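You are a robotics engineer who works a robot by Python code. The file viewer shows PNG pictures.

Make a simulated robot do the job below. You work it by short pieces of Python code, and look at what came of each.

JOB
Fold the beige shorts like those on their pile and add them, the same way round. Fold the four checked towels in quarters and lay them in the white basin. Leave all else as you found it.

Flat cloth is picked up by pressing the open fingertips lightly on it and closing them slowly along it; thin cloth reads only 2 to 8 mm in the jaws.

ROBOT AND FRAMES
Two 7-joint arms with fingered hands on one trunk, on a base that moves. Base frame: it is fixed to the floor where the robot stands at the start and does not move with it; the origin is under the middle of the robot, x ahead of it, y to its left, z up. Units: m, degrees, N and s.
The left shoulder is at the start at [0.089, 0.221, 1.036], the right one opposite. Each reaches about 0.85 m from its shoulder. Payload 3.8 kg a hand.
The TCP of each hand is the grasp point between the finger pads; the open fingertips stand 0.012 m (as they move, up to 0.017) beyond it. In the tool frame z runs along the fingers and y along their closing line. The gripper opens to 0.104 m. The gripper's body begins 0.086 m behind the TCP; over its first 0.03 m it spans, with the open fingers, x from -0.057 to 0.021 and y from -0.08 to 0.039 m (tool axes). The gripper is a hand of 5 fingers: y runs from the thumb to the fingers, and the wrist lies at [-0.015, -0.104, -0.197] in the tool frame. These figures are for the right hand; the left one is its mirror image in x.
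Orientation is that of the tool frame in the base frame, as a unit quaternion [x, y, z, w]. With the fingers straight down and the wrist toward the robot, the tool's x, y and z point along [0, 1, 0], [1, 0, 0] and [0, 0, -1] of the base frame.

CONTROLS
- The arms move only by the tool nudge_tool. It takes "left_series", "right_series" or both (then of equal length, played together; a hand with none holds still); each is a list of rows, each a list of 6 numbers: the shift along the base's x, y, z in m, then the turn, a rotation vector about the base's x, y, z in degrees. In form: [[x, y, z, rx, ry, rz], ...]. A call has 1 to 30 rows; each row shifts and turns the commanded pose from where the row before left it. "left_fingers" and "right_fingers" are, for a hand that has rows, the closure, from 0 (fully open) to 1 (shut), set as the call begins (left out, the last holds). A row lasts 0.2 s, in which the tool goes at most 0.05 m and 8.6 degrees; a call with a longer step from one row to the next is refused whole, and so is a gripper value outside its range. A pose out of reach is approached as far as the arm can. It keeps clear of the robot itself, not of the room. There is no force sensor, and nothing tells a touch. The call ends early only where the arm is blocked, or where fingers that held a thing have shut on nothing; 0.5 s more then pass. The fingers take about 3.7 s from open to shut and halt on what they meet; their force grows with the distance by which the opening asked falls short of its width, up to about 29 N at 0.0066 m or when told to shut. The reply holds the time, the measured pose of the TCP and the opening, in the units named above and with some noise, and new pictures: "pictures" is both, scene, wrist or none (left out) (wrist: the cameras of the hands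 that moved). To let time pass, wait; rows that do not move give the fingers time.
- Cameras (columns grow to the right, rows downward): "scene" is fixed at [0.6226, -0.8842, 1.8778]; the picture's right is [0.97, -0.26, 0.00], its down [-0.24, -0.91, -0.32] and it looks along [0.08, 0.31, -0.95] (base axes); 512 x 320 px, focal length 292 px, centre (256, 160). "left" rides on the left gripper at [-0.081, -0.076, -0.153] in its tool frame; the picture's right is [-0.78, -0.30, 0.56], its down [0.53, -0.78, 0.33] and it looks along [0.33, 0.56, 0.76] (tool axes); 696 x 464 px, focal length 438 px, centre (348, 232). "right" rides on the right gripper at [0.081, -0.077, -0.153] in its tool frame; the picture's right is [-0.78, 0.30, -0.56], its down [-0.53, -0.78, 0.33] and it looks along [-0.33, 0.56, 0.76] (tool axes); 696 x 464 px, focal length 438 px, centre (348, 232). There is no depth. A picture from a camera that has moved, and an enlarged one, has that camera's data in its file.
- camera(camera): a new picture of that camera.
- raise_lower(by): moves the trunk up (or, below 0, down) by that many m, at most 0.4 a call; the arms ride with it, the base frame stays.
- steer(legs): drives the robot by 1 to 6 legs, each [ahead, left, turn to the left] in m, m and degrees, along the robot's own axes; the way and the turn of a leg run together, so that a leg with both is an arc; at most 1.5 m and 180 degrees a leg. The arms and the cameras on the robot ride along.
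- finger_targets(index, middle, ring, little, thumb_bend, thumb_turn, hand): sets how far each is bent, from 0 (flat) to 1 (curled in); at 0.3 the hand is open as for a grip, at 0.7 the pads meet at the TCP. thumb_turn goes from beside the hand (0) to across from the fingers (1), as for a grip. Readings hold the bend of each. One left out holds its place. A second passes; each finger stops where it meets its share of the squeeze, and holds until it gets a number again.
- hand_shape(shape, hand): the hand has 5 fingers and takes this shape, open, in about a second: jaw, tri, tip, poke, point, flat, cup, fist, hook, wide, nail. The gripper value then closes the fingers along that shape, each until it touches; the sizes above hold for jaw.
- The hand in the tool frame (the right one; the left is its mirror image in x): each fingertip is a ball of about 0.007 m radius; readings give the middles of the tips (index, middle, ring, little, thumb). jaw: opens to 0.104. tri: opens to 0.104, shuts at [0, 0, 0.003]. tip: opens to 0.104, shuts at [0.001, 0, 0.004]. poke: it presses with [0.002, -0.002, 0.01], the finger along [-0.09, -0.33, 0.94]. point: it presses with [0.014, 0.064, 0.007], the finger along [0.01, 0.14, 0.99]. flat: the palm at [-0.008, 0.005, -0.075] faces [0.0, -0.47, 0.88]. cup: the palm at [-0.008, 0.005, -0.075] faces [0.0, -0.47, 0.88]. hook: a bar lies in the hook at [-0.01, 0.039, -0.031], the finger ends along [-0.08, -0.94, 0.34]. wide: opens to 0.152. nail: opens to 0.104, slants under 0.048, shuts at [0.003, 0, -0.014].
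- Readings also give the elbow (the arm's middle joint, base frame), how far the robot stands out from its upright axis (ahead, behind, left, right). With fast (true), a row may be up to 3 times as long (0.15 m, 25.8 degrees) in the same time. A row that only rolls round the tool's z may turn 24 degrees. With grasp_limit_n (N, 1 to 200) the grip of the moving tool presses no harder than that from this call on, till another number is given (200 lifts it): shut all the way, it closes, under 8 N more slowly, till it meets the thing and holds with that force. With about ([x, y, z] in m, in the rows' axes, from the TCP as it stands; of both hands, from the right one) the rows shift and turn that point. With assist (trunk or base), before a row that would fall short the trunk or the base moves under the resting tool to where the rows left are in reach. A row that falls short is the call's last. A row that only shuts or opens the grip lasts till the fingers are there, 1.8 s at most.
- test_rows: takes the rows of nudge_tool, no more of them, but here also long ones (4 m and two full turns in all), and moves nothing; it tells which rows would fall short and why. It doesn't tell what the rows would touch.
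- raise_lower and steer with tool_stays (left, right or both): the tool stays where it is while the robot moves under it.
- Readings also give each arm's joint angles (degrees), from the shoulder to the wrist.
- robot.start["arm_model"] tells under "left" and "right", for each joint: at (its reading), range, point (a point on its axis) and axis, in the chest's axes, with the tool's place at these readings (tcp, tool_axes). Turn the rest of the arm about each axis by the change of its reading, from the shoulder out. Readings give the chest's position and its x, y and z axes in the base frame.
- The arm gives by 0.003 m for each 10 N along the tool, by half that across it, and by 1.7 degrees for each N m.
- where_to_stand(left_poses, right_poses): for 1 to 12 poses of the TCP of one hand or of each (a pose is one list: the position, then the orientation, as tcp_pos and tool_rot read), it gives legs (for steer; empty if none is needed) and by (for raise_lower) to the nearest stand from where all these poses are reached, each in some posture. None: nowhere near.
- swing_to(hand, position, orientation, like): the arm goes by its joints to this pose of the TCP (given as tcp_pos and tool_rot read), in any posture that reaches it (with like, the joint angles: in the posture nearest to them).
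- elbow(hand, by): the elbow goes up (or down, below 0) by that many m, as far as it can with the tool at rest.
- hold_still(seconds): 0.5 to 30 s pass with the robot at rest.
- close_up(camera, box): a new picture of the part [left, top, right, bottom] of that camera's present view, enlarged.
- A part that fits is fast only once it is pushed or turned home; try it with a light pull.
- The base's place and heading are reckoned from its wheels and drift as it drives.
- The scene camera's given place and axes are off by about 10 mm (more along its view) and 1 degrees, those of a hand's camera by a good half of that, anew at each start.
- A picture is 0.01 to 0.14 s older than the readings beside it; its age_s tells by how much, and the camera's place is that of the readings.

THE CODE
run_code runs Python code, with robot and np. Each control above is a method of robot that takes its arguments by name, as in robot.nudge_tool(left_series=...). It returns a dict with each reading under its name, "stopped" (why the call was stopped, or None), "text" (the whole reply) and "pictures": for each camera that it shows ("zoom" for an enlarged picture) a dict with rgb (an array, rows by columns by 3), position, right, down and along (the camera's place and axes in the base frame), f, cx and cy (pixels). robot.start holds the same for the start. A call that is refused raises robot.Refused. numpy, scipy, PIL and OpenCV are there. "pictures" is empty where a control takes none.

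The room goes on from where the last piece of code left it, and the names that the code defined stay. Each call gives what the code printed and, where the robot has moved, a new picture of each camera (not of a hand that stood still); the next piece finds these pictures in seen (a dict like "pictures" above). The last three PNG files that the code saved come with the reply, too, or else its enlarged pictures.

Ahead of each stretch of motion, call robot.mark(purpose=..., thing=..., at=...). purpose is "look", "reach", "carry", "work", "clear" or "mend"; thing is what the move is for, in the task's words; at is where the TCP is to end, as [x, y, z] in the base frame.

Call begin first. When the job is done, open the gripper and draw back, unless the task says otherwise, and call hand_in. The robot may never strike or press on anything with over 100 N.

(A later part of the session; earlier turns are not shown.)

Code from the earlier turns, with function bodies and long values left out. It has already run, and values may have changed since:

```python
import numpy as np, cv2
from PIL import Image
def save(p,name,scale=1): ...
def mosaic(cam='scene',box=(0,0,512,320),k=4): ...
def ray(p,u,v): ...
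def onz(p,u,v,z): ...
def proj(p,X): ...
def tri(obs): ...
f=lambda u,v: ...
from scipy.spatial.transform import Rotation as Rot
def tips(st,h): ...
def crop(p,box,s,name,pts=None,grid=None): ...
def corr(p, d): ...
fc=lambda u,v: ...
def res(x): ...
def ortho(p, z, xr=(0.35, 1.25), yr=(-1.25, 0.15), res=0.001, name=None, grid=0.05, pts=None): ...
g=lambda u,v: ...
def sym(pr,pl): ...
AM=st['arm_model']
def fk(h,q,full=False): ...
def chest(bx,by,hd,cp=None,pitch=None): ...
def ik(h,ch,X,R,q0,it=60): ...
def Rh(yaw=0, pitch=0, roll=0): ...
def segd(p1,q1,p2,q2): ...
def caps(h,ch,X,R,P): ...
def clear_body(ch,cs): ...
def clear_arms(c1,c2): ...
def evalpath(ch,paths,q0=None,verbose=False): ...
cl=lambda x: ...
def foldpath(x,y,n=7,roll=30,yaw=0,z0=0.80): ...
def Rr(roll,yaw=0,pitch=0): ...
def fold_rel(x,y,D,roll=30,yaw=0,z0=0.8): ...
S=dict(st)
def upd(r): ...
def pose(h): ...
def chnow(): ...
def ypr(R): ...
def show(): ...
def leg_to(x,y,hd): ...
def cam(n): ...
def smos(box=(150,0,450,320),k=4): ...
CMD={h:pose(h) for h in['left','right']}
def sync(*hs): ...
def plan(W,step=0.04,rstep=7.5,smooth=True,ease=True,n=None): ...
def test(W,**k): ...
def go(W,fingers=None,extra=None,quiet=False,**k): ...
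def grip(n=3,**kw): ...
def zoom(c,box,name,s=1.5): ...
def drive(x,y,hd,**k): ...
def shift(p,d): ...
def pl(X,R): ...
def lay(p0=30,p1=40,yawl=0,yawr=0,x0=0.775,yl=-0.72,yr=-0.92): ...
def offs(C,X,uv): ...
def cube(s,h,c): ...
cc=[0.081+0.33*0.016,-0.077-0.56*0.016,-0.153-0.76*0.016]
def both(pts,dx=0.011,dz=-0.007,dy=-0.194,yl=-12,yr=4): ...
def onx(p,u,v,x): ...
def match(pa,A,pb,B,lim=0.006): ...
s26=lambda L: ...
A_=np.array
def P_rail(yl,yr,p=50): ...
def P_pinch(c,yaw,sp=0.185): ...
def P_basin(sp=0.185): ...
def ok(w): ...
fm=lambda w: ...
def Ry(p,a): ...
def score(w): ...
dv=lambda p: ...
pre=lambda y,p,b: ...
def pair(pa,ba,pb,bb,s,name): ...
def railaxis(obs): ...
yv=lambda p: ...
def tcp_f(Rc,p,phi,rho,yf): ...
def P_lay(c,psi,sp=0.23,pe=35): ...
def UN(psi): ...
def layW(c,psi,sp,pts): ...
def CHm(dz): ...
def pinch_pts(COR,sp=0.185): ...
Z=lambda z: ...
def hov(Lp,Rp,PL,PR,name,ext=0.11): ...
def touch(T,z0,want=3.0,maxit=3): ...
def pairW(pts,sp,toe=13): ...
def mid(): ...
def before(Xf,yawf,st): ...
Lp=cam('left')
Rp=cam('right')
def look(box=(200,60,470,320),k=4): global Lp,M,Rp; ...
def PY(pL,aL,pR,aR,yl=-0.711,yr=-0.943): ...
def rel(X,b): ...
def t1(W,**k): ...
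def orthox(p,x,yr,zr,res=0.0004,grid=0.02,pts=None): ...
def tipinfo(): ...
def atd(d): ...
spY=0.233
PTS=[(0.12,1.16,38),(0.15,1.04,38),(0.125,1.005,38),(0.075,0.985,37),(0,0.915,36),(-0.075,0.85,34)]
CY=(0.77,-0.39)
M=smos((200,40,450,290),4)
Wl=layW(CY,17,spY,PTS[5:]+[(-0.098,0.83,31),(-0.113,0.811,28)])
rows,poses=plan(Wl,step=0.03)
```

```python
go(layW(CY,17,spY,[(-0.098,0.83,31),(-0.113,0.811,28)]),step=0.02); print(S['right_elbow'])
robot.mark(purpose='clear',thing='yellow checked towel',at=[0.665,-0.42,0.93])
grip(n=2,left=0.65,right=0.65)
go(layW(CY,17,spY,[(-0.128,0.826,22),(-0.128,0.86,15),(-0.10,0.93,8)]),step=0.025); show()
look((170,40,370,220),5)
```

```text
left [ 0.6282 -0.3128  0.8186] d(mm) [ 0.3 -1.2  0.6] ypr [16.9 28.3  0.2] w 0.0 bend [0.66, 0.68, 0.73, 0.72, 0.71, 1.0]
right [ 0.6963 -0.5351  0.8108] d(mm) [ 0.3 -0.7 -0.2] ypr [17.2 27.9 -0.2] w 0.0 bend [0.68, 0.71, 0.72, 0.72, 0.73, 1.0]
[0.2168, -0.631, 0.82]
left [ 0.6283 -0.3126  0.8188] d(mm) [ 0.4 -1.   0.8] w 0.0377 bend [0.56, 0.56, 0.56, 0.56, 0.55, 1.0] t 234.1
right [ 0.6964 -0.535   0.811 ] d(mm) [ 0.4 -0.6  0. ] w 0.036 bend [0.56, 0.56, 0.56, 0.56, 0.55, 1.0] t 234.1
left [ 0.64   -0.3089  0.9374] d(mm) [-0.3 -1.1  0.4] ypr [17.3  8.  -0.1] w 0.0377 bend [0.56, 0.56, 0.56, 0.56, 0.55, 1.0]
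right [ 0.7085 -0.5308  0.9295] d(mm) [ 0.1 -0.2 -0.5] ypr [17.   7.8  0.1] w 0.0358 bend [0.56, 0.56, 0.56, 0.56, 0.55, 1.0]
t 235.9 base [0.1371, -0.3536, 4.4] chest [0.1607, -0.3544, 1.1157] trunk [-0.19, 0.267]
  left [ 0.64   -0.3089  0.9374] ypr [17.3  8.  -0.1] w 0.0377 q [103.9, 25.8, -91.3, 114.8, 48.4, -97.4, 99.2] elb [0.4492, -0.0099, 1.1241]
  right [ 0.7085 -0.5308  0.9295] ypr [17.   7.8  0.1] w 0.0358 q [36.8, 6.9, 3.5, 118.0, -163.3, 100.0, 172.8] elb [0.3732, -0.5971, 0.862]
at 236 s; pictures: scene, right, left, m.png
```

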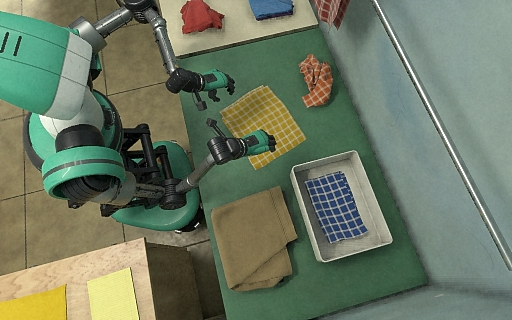

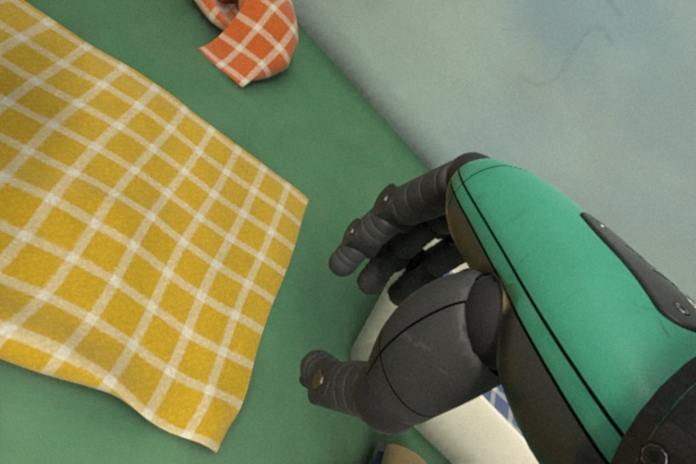

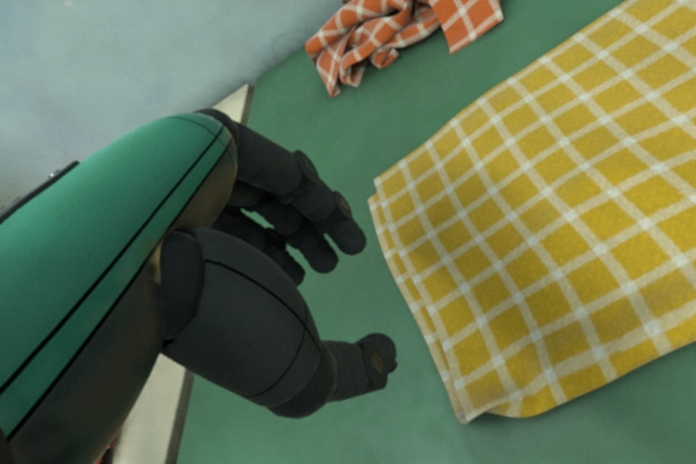

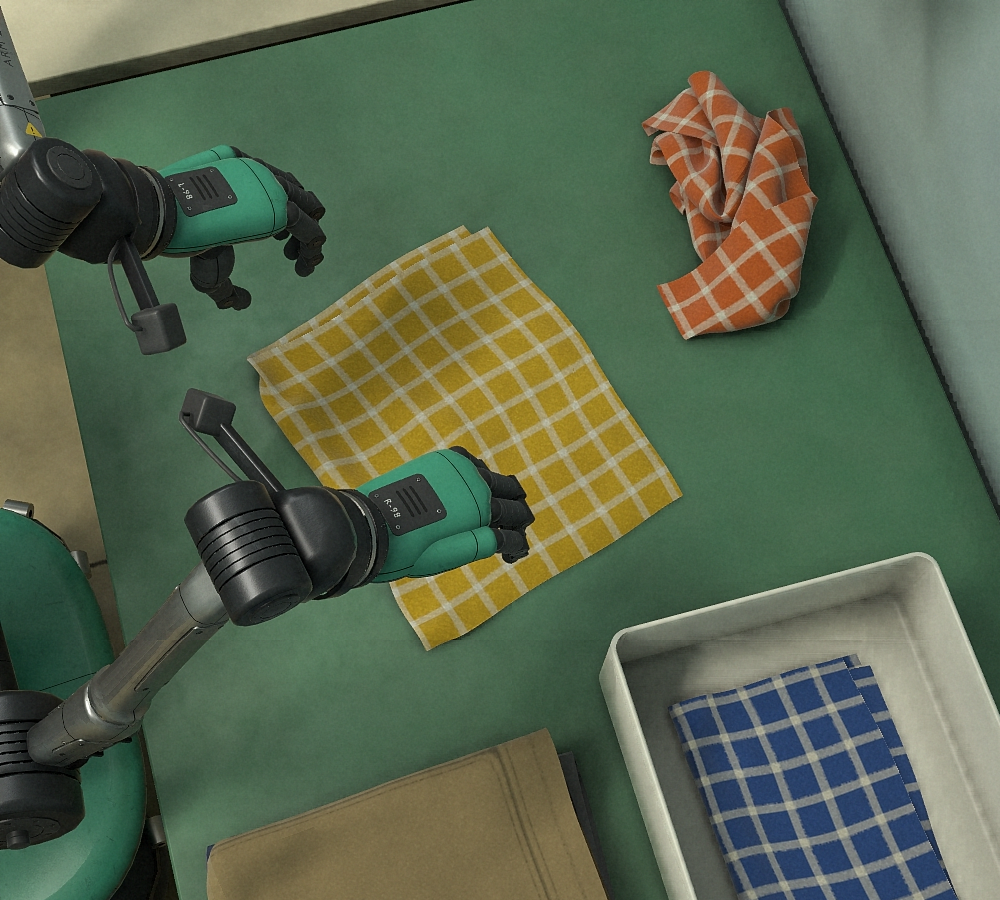

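```python
print(offs(M,cube(S,'left',cc),(158,328)),offs(M,cube(S,'right',cc),(208,411)))
ortho(M,0.785,(0.55,1.0),(-0.65,-0.15),0.0005,grid=0.02,name='o.png')
CORm=np.array([onz(M,*uv,0.785) for uv in[(482,222),(682,495),(427,649),(247,358)]]); print(CORm.round(4))
```

```text
[-0.0024 -0.0086  0.    ] [-0.002  -0.0074  0.    ]
[[ 0.8319 -0.203   0.785 ]
 [ 0.9214 -0.4881  0.785 ]
 [ 0.6914 -0.5618  0.785 ]
 [ 0.6091 -0.2797  0.785 ]]
at 236 s; pictures: o.png
```

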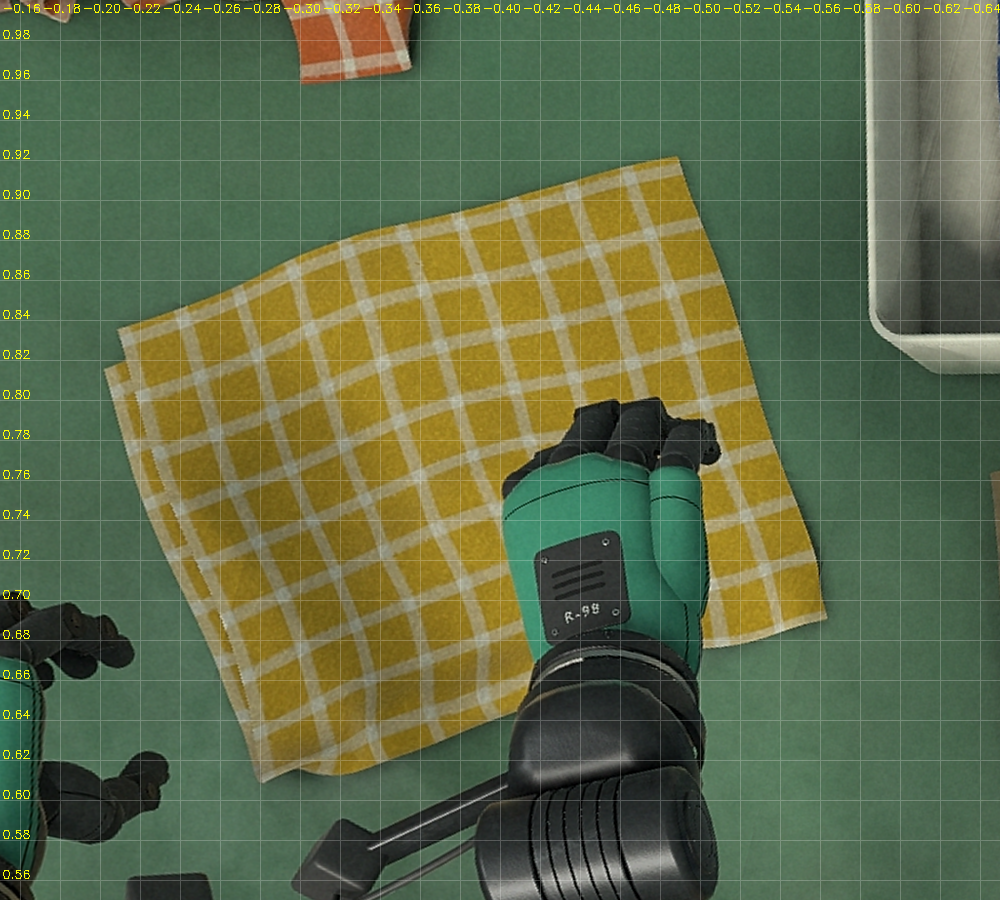

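```python
OFF=A_([-0.002,-0.008,0])
CORy=np.array([[0.833,-0.206],[0.921,-0.488],[0.691,-0.562],[0.608,-0.280]])
PLm,PRm,yawp=pinch_pts(CORy,0.18); u_=(PLm-PRm)/0.18; PLm=PLm-0.007*u_; PRm=PRm-0.007*u_; print(PLm,PRm,yawp)
STP=(0.22,-0.285,-18)
XL,ywL=before([*(PLm+OFF[:2]),0.93],yawp-13,STP); XR,ywR=before([*(PRm+OFF[:2]),0.95],yawp+13,STP); print(XL,ywL,XR,ywR)
ch=chnow()
qT,e,_=ik('right',ch,XR,Rh(ywR,8),[117.6,10.6,-104.4,106,69.8,-105.4,131.2]); print(qT.round(0),e)
def simswing(h,q0,q1,n=10):
    c,Rc=chnow()
    for t in np.linspace(0,1,n+1):
        q=(1-t)*np.array(q0)+t*np.array(q1); X,Rt,P,A=fk(h,q,True)
        print(round(t,1),'tcp',(Rc@X+c).round(2),'elbow',(Rc@P[3]+c).round(2),'wrist',(Rc@P[5]+c).round(2))
simswing('right',S['right_joint angles'],qT)
Wl={'left':[(A_([0.70,-0.24,0.955]),Rh(-20,8)),(XL+Z(0.007),Rh(ywL,5))]}; test(Wl)
```

```text
[ 0.84217945 -0.35832624] [ 0.67100715 -0.41400427] -71.98160271073984
[ 0.74147547 -0.19245784  0.93      ] -62.58160271073984 [ 0.60443605 -0.30916343  0.95      ] -36.58160271073984
[ 129.    6. -110.  104.   81. -100.  133.] 3.760542415406691e-05
0.0 tcp [ 0.71 -0.53  0.93] elbow [ 0.37 -0.6   0.86] wrist [ 0.59 -0.58  1.11]
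0.1 tcp [ 0.71 -0.36  1.05] elbow [ 0.41 -0.59  0.89] wrist [ 0.59 -0.52  1.16]
0.2 tcp [ 0.63 -0.24  1.17] elbow [ 0.44 -0.58  0.92] wrist [ 0.57 -0.45  1.2 ]
0.3 tcp [ 0.51 -0.18  1.27] elbow [ 0.47 -0.57  0.96] wrist [ 0.54 -0.4   1.22]
0.4 tcp [ 0.44 -0.15  1.33] elbow [ 0.49 -0.56  0.99] wrist [ 0.51 -0.34  1.24]
0.5 tcp [ 0.41 -0.12  1.35] elbow [ 0.5  -0.56  1.04] wrist [ 0.48 -0.3   1.23]
0.6 tcp [ 0.44 -0.06  1.32] elbow [ 0.51 -0.56  1.08] wrist [ 0.46 -0.26  1.22]
0.7 tcp [ 0.49 -0.02  1.23] elbow [ 0.51 -0.55  1.12] wrist [ 0.44 -0.24  1.2 ]
0.8 tcp [ 0.56 -0.05  1.1 ] elbow [ 0.51 -0.55  1.16] wrist [ 0.45 -0.23  1.17]
0.9 tcp [ 0.6  -0.15  0.99] elbow [ 0.5  -0.55  1.2 ] wrist [ 0.46 -0.23  1.15]
1.0 tcp [ 0.6  -0.31  0.95] elbow [ 0.48 -0.55  1.24] wrist [ 0.49 -0.24  1.13]
rows 12 | every row is in reach
{'err': 0.0, 'body': 0.153, 'arms': 9.0, 'elb': 78.087, 'zmin': 1.054, 'lim': 23.759}
at 236 s; pictures: scene
```

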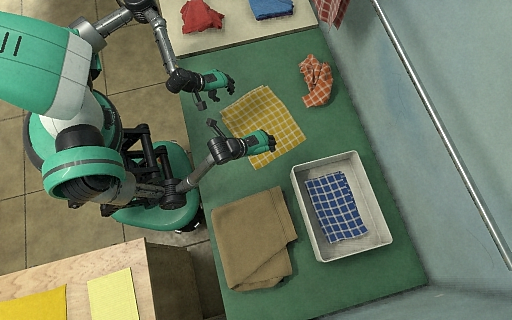

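```python
robot.mark(purpose='reach',thing='yellow checked towel: centre line for the second fold',at=[float(PLm[0]),float(PLm[1]),0.79])
go(Wl,fingers={'left':0.52},step=0.04,rstep=8); show()
def tryswing(h,X,R,like):
    try:
        r=upd(robot.swing_to(hand=h,position=[float(v) for v in X],orientation=[float(v) for v in Rot.from_matrix(R).as_quat()],like=[float(v) for v in like])); sync(h); show(); return True
    except robot.Refused as e:
        print('refused',e); return False
tryswing('right',XR+Z(0.02),Rh(ywR,8),qT)
```

```text
left [ 0.7414 -0.1935  0.9375] d(mm) [-0.1 -1.   0.5] ypr [-62.7   5.3   0. ] w 0.0487 bend [0.51, 0.51, 0.51, 0.51, 0.52, 1.0]
t 238.6 base [0.1371, -0.3536, 4.4] chest [0.1609, -0.3546, 1.115] trunk [-0.19, 0.267]
  left [ 0.7414 -0.1935  0.9375] ypr [-62.7   5.3   0. ] w 0.0487 q [96.8, 42.8, -81.4, 78.3, 110.4, -60.0, -37.6] elb [0.402, 0.0639, 1.0969]
  right [ 0.7087 -0.531   0.93  ] ypr [17.  8.  0.] w 0.0358 q [36.9, 7.0, 3.6, 118.1, -163.1, 100.0, 172.7] elb [0.374, -0.597, 0.861]
t 246.1 base [0.1371, -0.3536, 4.4] chest [0.1608, -0.3545, 1.1163] trunk [-0.19, 0.267]
  left [ 0.7418 -0.193   0.9372] ypr [-62.5   5.3   0. ] w 0.0487 q [96.7, 42.8, -81.5, 78.2, 110.3, -59.9, -37.6] elb [0.4018, 0.0629, 1.0971]
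  right [ 0.6046 -0.3094  0.9695] ypr [-36.7   7.9   0.1] w 0.0358 q [127.5, 7.7, -105.9, 104.0, 80.2, -103.2, 131.2] elb [0.482, -0.5631, 1.2341]
at 246 s; pictures: scene, right, left
```

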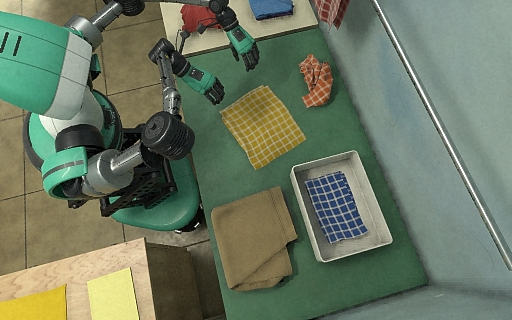

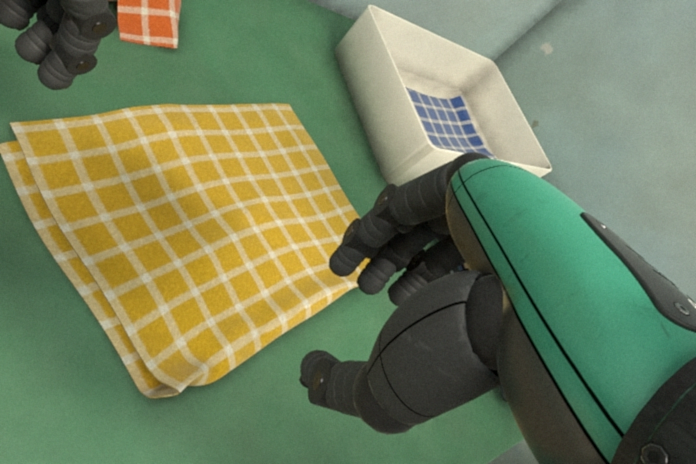

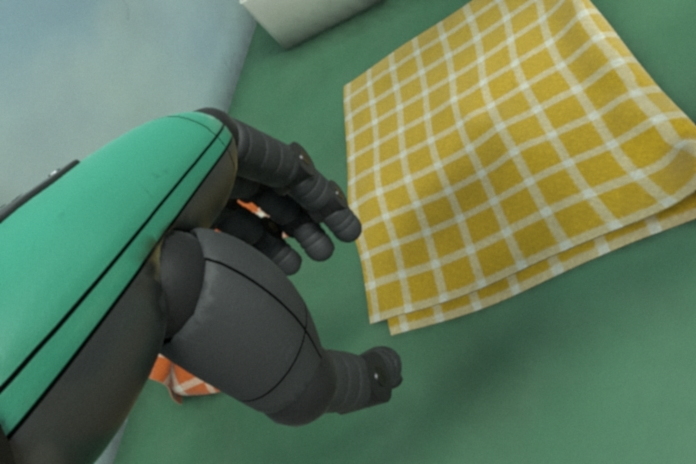

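```python
drive(*STP)
OFF=A_([-0.004,-0.011,0])
PL=PLm+OFF[:2]; PR=PRm+OFF[:2]
W={'left':[(A_([*PL,0.85]),Rh(yawp-13,0))],'right':[(A_([*PR,0.843]),Rh(yawp+13,0))]}
print(t1(W)[:150])
go(W,fingers={'right':0.52},step=0.035)
look((170,20,370,220),5)
hov(Lp,Rp,PL,PR,'h.png')
ortho(M,0.785,(0.55,1.0),(-0.65,-0.15),0.0005,grid=0.02,name='o.png')
```

```text
t 247.9 base [0.2183, -0.2886, -18.7] chest [0.2409, -0.2962, 1.1163] trunk [-0.191, 0.266]
  left [ 0.8392 -0.3725  0.9385] ypr [-85.4   5.3   0.1] w 0.0487 q [96.7, 42.8, -81.5, 78.2, 110.3, -59.9, -37.6] elb [0.6259, -0.0049, 1.0978]
  right [ 0.6677 -0.4267  0.9711] ypr [-59.6   7.9   0.3] w 0.0358 q [127.5, 7.8, -105.8, 104.0, 80.2, -103.2, 131.1] elb [0.4569, -0.613, 1.235]
every row is in reach
left fingertips at the last pose, as now bent (base frame): [[0.837, -0.403, 0.846], [0.853, -0.402, 0.846], [0.87, -0.4, 0.85],
left [ 0.8402 -0.3704  0.8495] d(mm) [ 2.  -1.1 -0.5] ypr [-84.8   0.4  -0.2] w 0.0487 bend [0.51, 0.51, 0.51, 0.51, 0.52, 1.0]
right [ 0.6678 -0.425   0.8424] d(mm) [ 0.8  0.  -0.6] ypr [-59.   -0.1  -0.2] w 0.0473 bend [0.51, 0.51, 0.51, 0.51, 0.53, 1.0]
at 250 s; pictures: scene, right, left, m.png, h.png, o.png
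```

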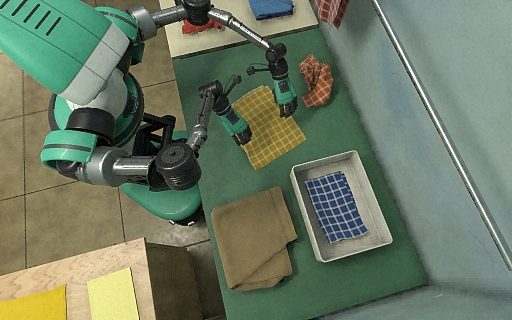

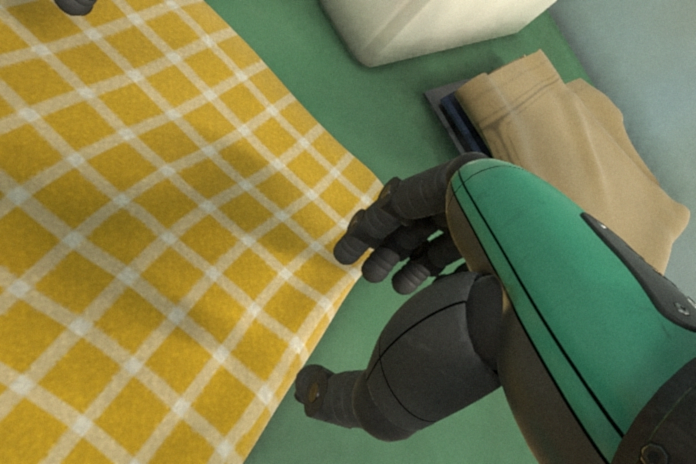

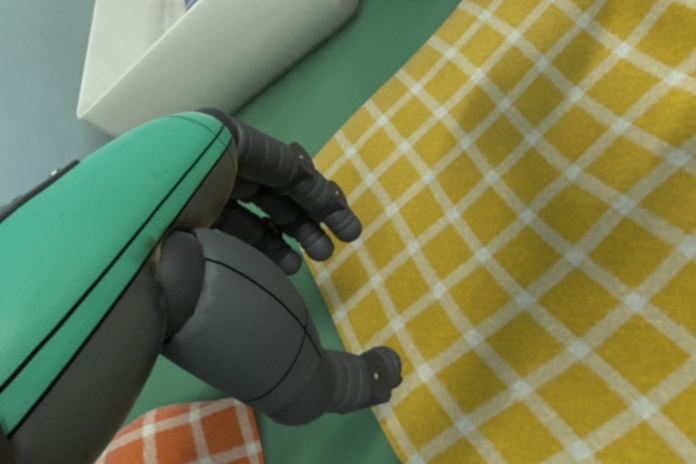

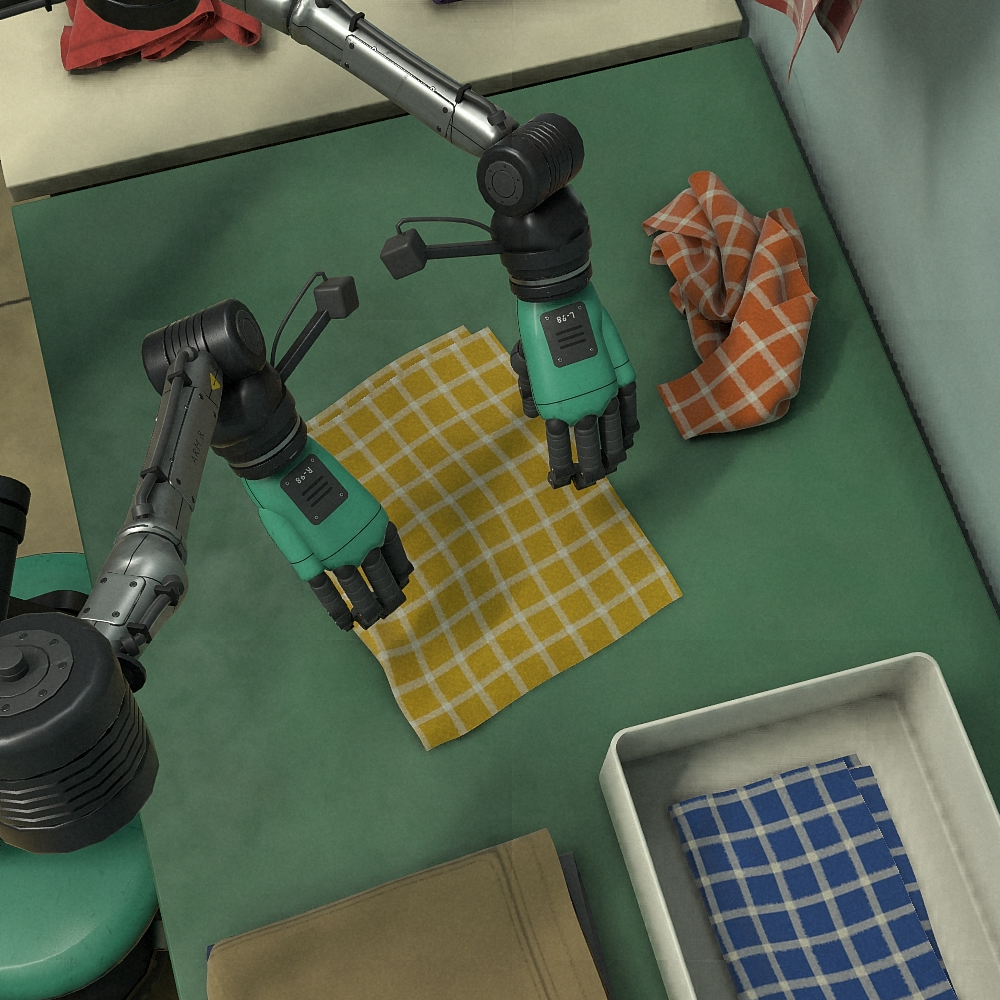

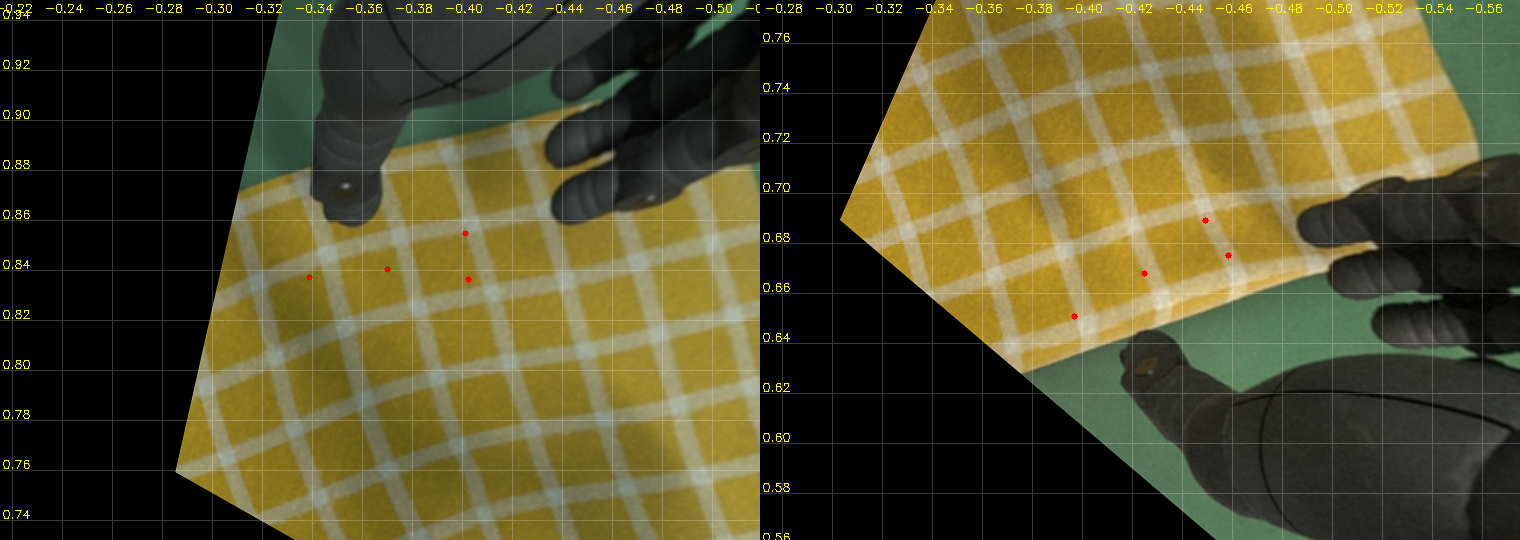

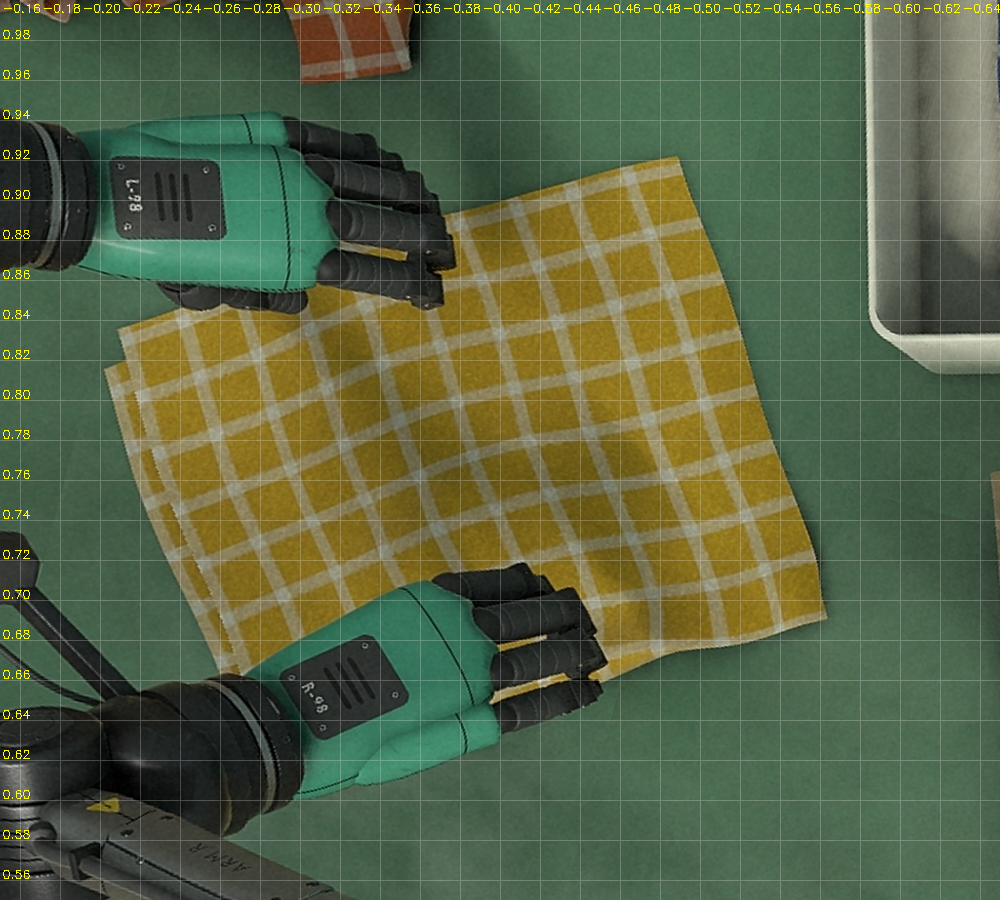

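```python
PL=A_([0.8415,-0.3685]); PR=A_([0.671,-0.4215])
touch({'left':PL,'right':PR},{'left':0.7945,'right':0.7865})
robot.mark(purpose='work',thing='yellow checked towel: second fold',at=[0.757,-0.395,0.925])
grip(n=2,left=1,right=1)
c,sp2,yw=mid(); print(c,sp2,yw)
go(pairW([(c[0],c[1],0.83,yw,2),(c[0],c[1],0.93,yw,8)],sp2+0.003),step=0.022)
look((170,20,370,220),5)
```

```text
left [ 0.8433 -0.3704  0.7966] d(mm) [ 1.8 -1.9  2.1] ypr [-84.7   0.7  -0. ] w 0.049 bend [0.51, 0.51, 0.51, 0.51, 0.51, 1.0]
right [ 0.6721 -0.4214  0.7883] d(mm) [1.1 0.1 1.8] ypr [-59.    0.1  -0.1] w 0.0478 bend [0.51, 0.51, 0.51, 0.51, 0.52, 1.0]
right [ 0.6724 -0.4213  0.7884] d(mm) [1.4 0.2 3.1] ypr [-59.   -0.1   0. ] w 0.0497 bend [0.51, 0.51, 0.51, 0.51, 0.51, 1.0]
left [ 0.8414 -0.3707  0.7971] d(mm) [-0.1 -2.2  2.6] w 0.0 bend [0.7, 0.71, 0.72, 0.72, 0.69, 1.0] t 255.4
right [ 0.6728 -0.4214  0.7891] d(mm) [1.8 0.1 3.8] w 0.0 bend [0.7, 0.71, 0.72, 0.72, 0.65, 1.0] t 255.4
[ 0.75625 -0.395    0.7899 ] 0.17854761269756592 -72.73211997233551
left [ 0.844  -0.3697  0.9368] d(mm) [ 1.1 -1.6 -0.2] ypr [-85.4   8.4  -0.2] w 0.0 bend [0.69, 0.71, 0.72, 0.72, 0.69, 1.0]
right [ 0.6714 -0.4223  0.9297] d(mm) [ 1.8 -0.4 -0.3] ypr [-59.5   8.   -0.2] w 0.0 bend [0.7, 0.71, 0.72, 0.72, 0.66, 1.0]
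at 260 s; pictures: scene, right, left, m.png
```

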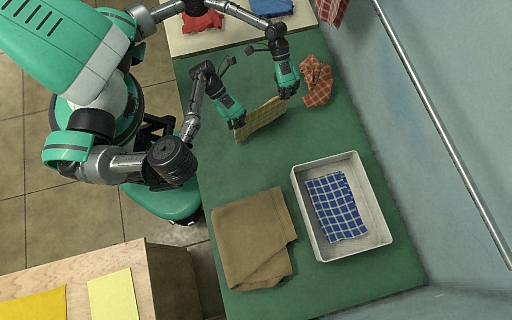

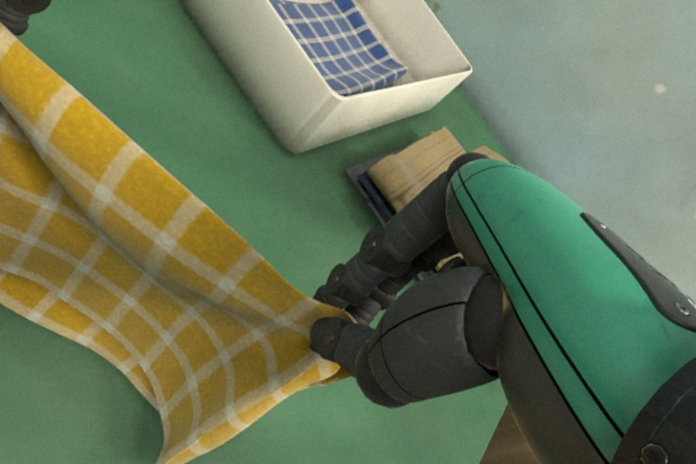

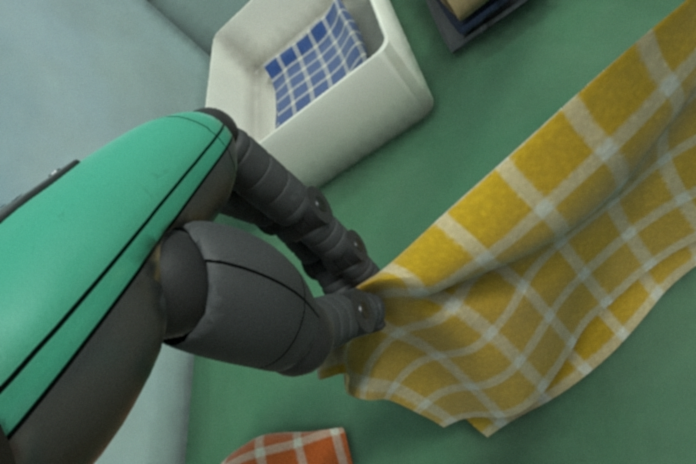

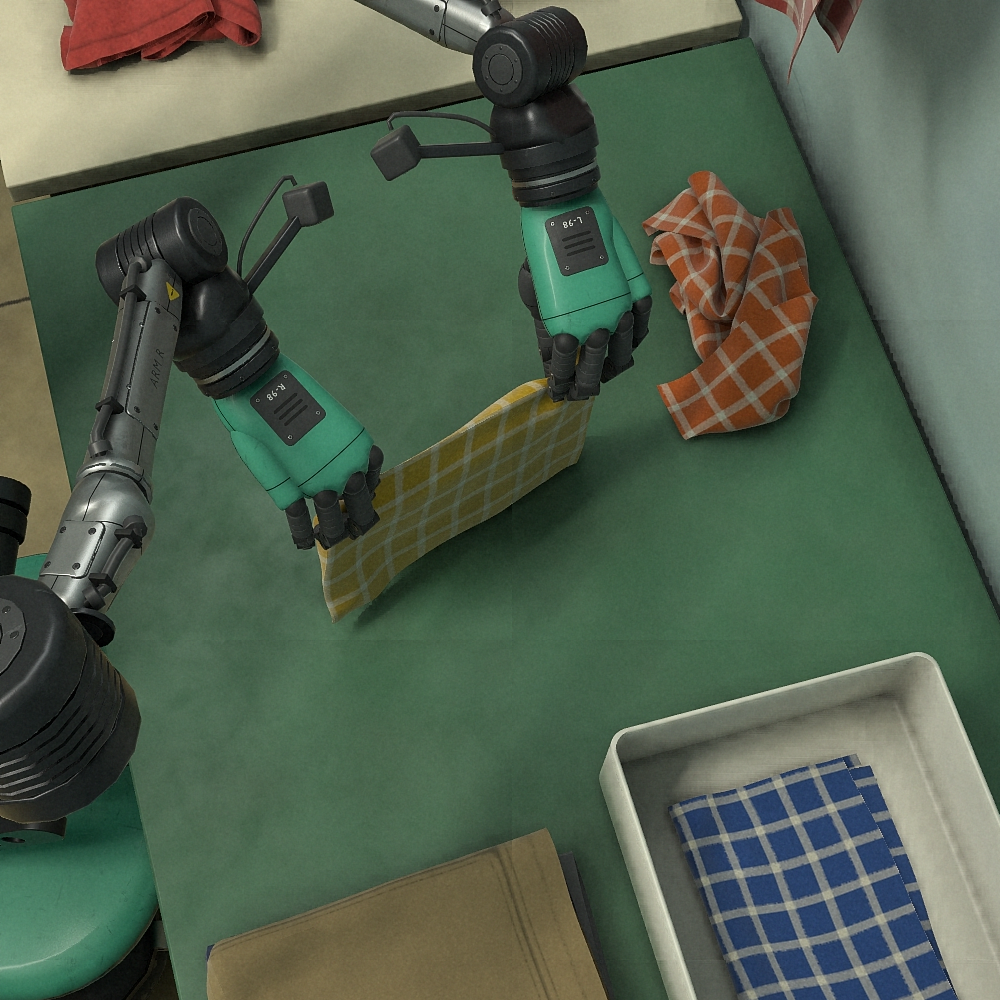

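```python
spq=sp2+0.004
STB=(0.311,-0.411,-16)
X,yw=before([0.96,-0.794,1.04],0,STB); print(X,yw)
robot.mark(purpose='carry',thing='yellow checked towel',at=[0.96,-0.794,1.04])
W=pairW([(0.785,-0.45,1.01,-47,20),(X[0],X[1],1.04,yw,38)],spq)
t=t1(W); print(t[:120])
if 'every row' in t:
    go(W,step=0.035,rstep=6.5)
    drive(*STB)
    look((250,90,430,290),5)
```

```text
[ 0.84883776 -0.70154691  1.04      ] -2.6999999999999993
every row is in reach
left fingertips at the last pose, as now bent (base frame): [[0.86, -0.62, 1.046], [0.861, -0.607,
left [ 0.8543 -0.6124  1.0465] d(mm) [ 1.2 -2.  -0.5] ypr [-15.8  38.6  -0.1] w 0.0 bend [0.69, 0.71, 0.72, 0.72, 0.69, 1.0]
right [ 0.8458 -0.7928  1.0392] d(mm) [ 1.3 -0.1 -0.8] ypr [10.5 37.9 -0.2] w 0.0 bend [0.68, 0.71, 0.72, 0.72, 0.67, 1.0]
t 266.5 base [0.3115, -0.4105, -15.7] chest [0.3324, -0.4177, 1.1154] trunk [-0.19, 0.266]
  left [ 0.9587 -0.7046  1.046 ] ypr [-13.1  38.2  -0.2] w 0.0 q [103.5, 0.8, -88.7, 69.8, 18.4, -72.7, 83.1] elb [0.703, -0.3179, 1.123]
  right [ 0.9578 -0.8852  1.0382] ypr [13.  37.9 -0.2] w 0.0 q [133.2, 44.8, -143.1, 68.8, 33.2, 19.4, 83.7] elb [0.4481, -0.8799, 1.2071]
at 269 s; pictures: scene, right, left, m.png
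```

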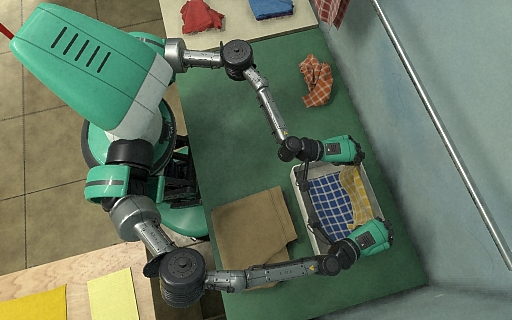

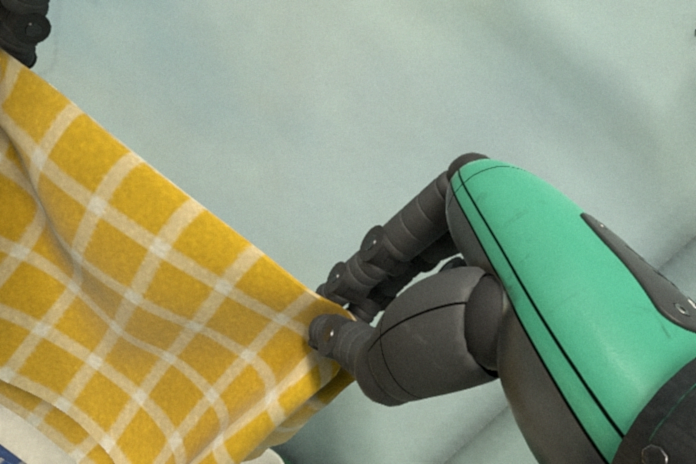

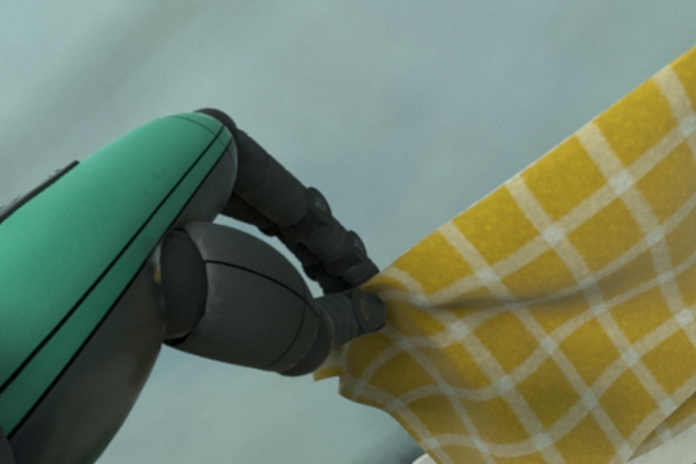

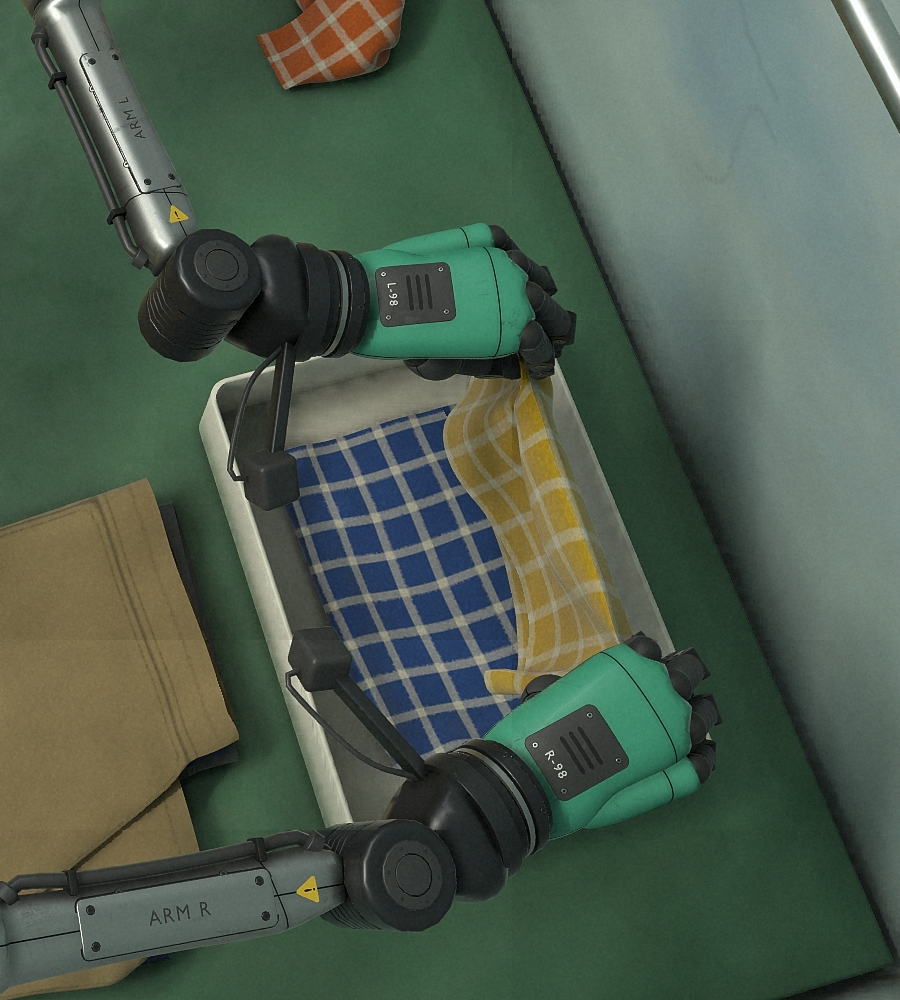

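```python
print(offs(M,cube(S,'left',cc),(271,479)),offs(M,cube(S,'right',cc),(321,659)))
Image.fromarray(M['rgb'][340:760,400:700].astype(np.uint8)).resize((750,1050),Image.LANCZOS).save('c.png')
OFF=A_([-0.0055,-0.0125,0])
for uv in[(487,680),(520,660),(515,590),(490,520),(448,450),(462,400)]: print((onz(M,*uv,0.905)+OFF).round(3))
```

```text
[-0.0083 -0.0144 -0.    ] [-0.0067 -0.0091  0.    ]
[ 0.919 -0.868  0.905]
[ 0.944 -0.861  0.905]
[ 0.957 -0.817  0.905]
[ 0.957 -0.769  0.905]
[ 0.946 -0.716  0.905]
[ 0.967 -0.685  0.905]
at 269 s; pictures: c.png
```

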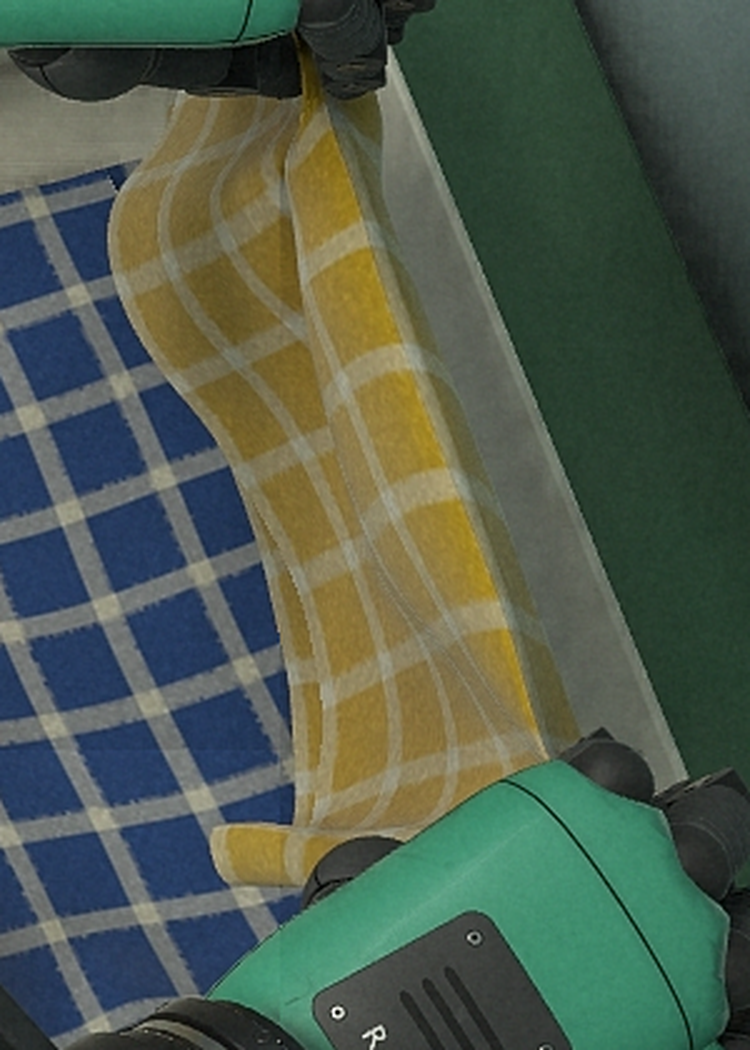

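```python
YB=-0.793
robot.mark(purpose='carry',thing='yellow checked towel into the white basin',at=[0.89,YB,0.827])
BP=[(1.003,0.995,42),(1.021,0.945,42),(1.016,0.924,41),(0.985,0.914,37),(0.962,0.90,32)]
W=pairW([(x,YB,z,0,p) for x,z,p in BP],spq); t=t1(W); print(t[:100])
if 'every row' in t:
    go(W,step=0.02); look((270,130,420,280),6)
```

```text
every row is in reach
left fingertips at the last pose, as now bent (base frame): [[0.968, -0.71, 0.
left [ 0.9623 -0.7032  0.9071] d(mm) [ 0.3 -1.5  0.1] ypr [-13.2  32.7  -0.1] w 0.0 bend [0.69, 0.71, 0.72, 0.72, 0.69, 1.0]
right [ 0.9626 -0.8841  0.8995] d(mm) [ 0.6  0.2 -0.5] ypr [13.4 31.9 -0.4] w 0.0 bend [0.68, 0.71, 0.72, 0.72, 0.67, 1.0]
at 272 s; pictures: scene, right, left, m.png
```

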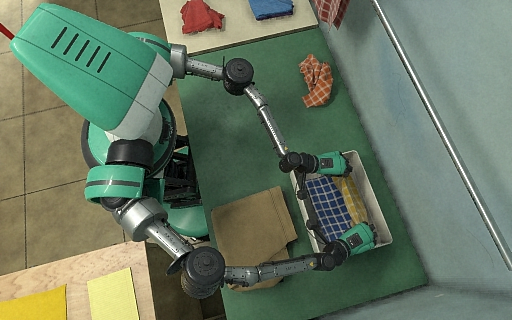

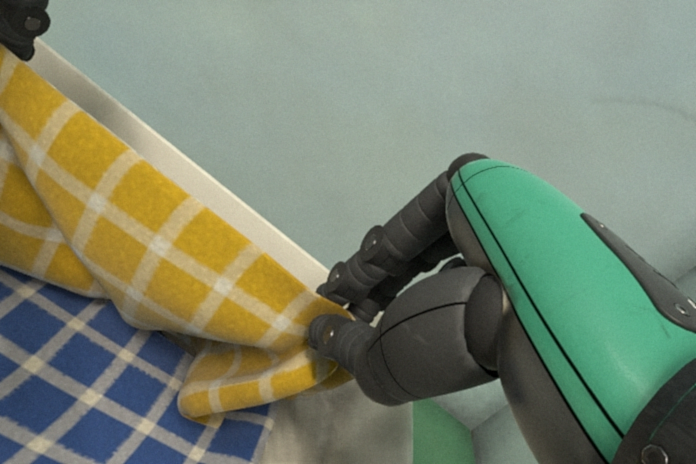

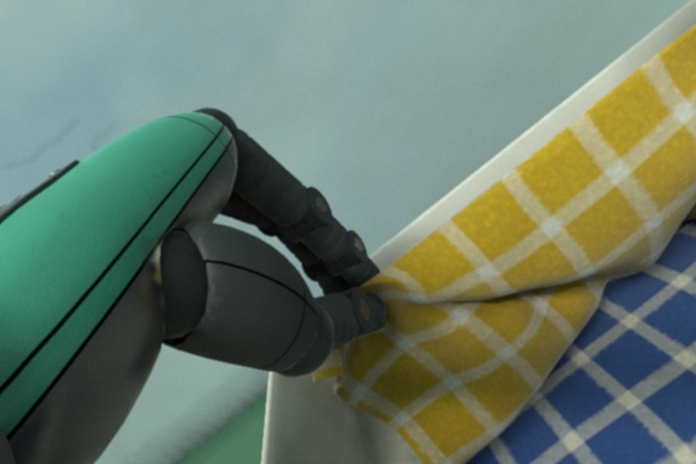

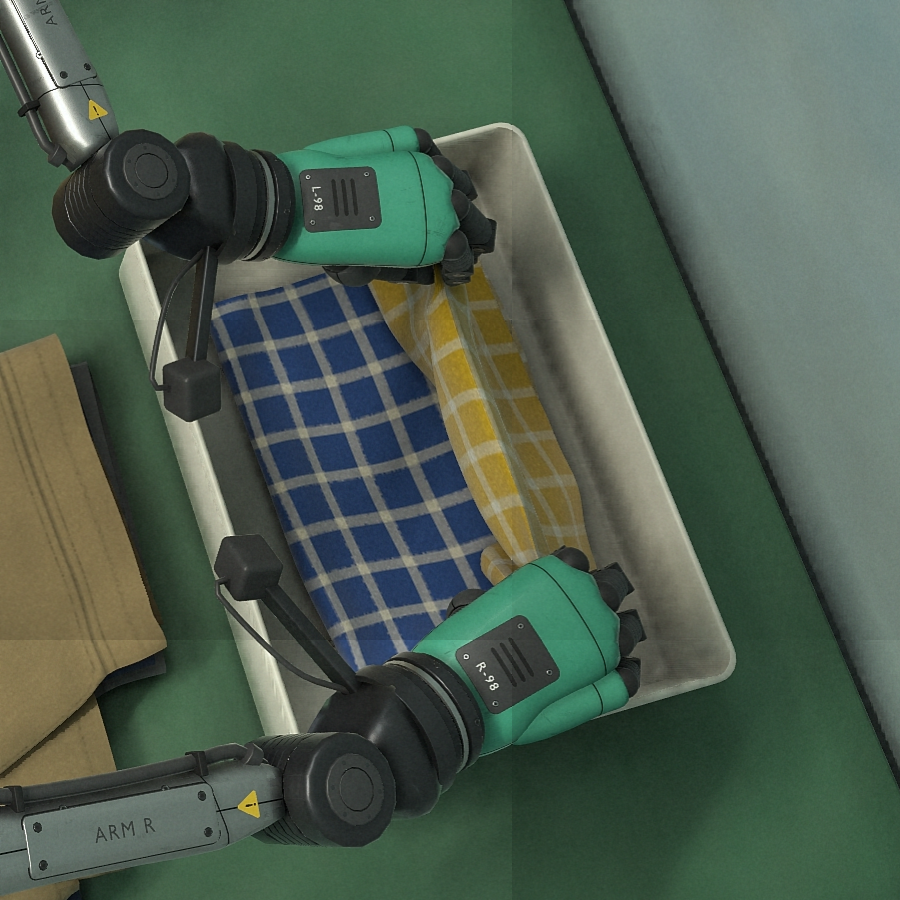

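```python
zr=zoom('right',[90,260,390,460],'zr.png',1.4); zl=zoom('left',[320,240,656,464],'zl.png',1.4)
```

```text
at 272 s; pictures: zr.png, zl.png
```

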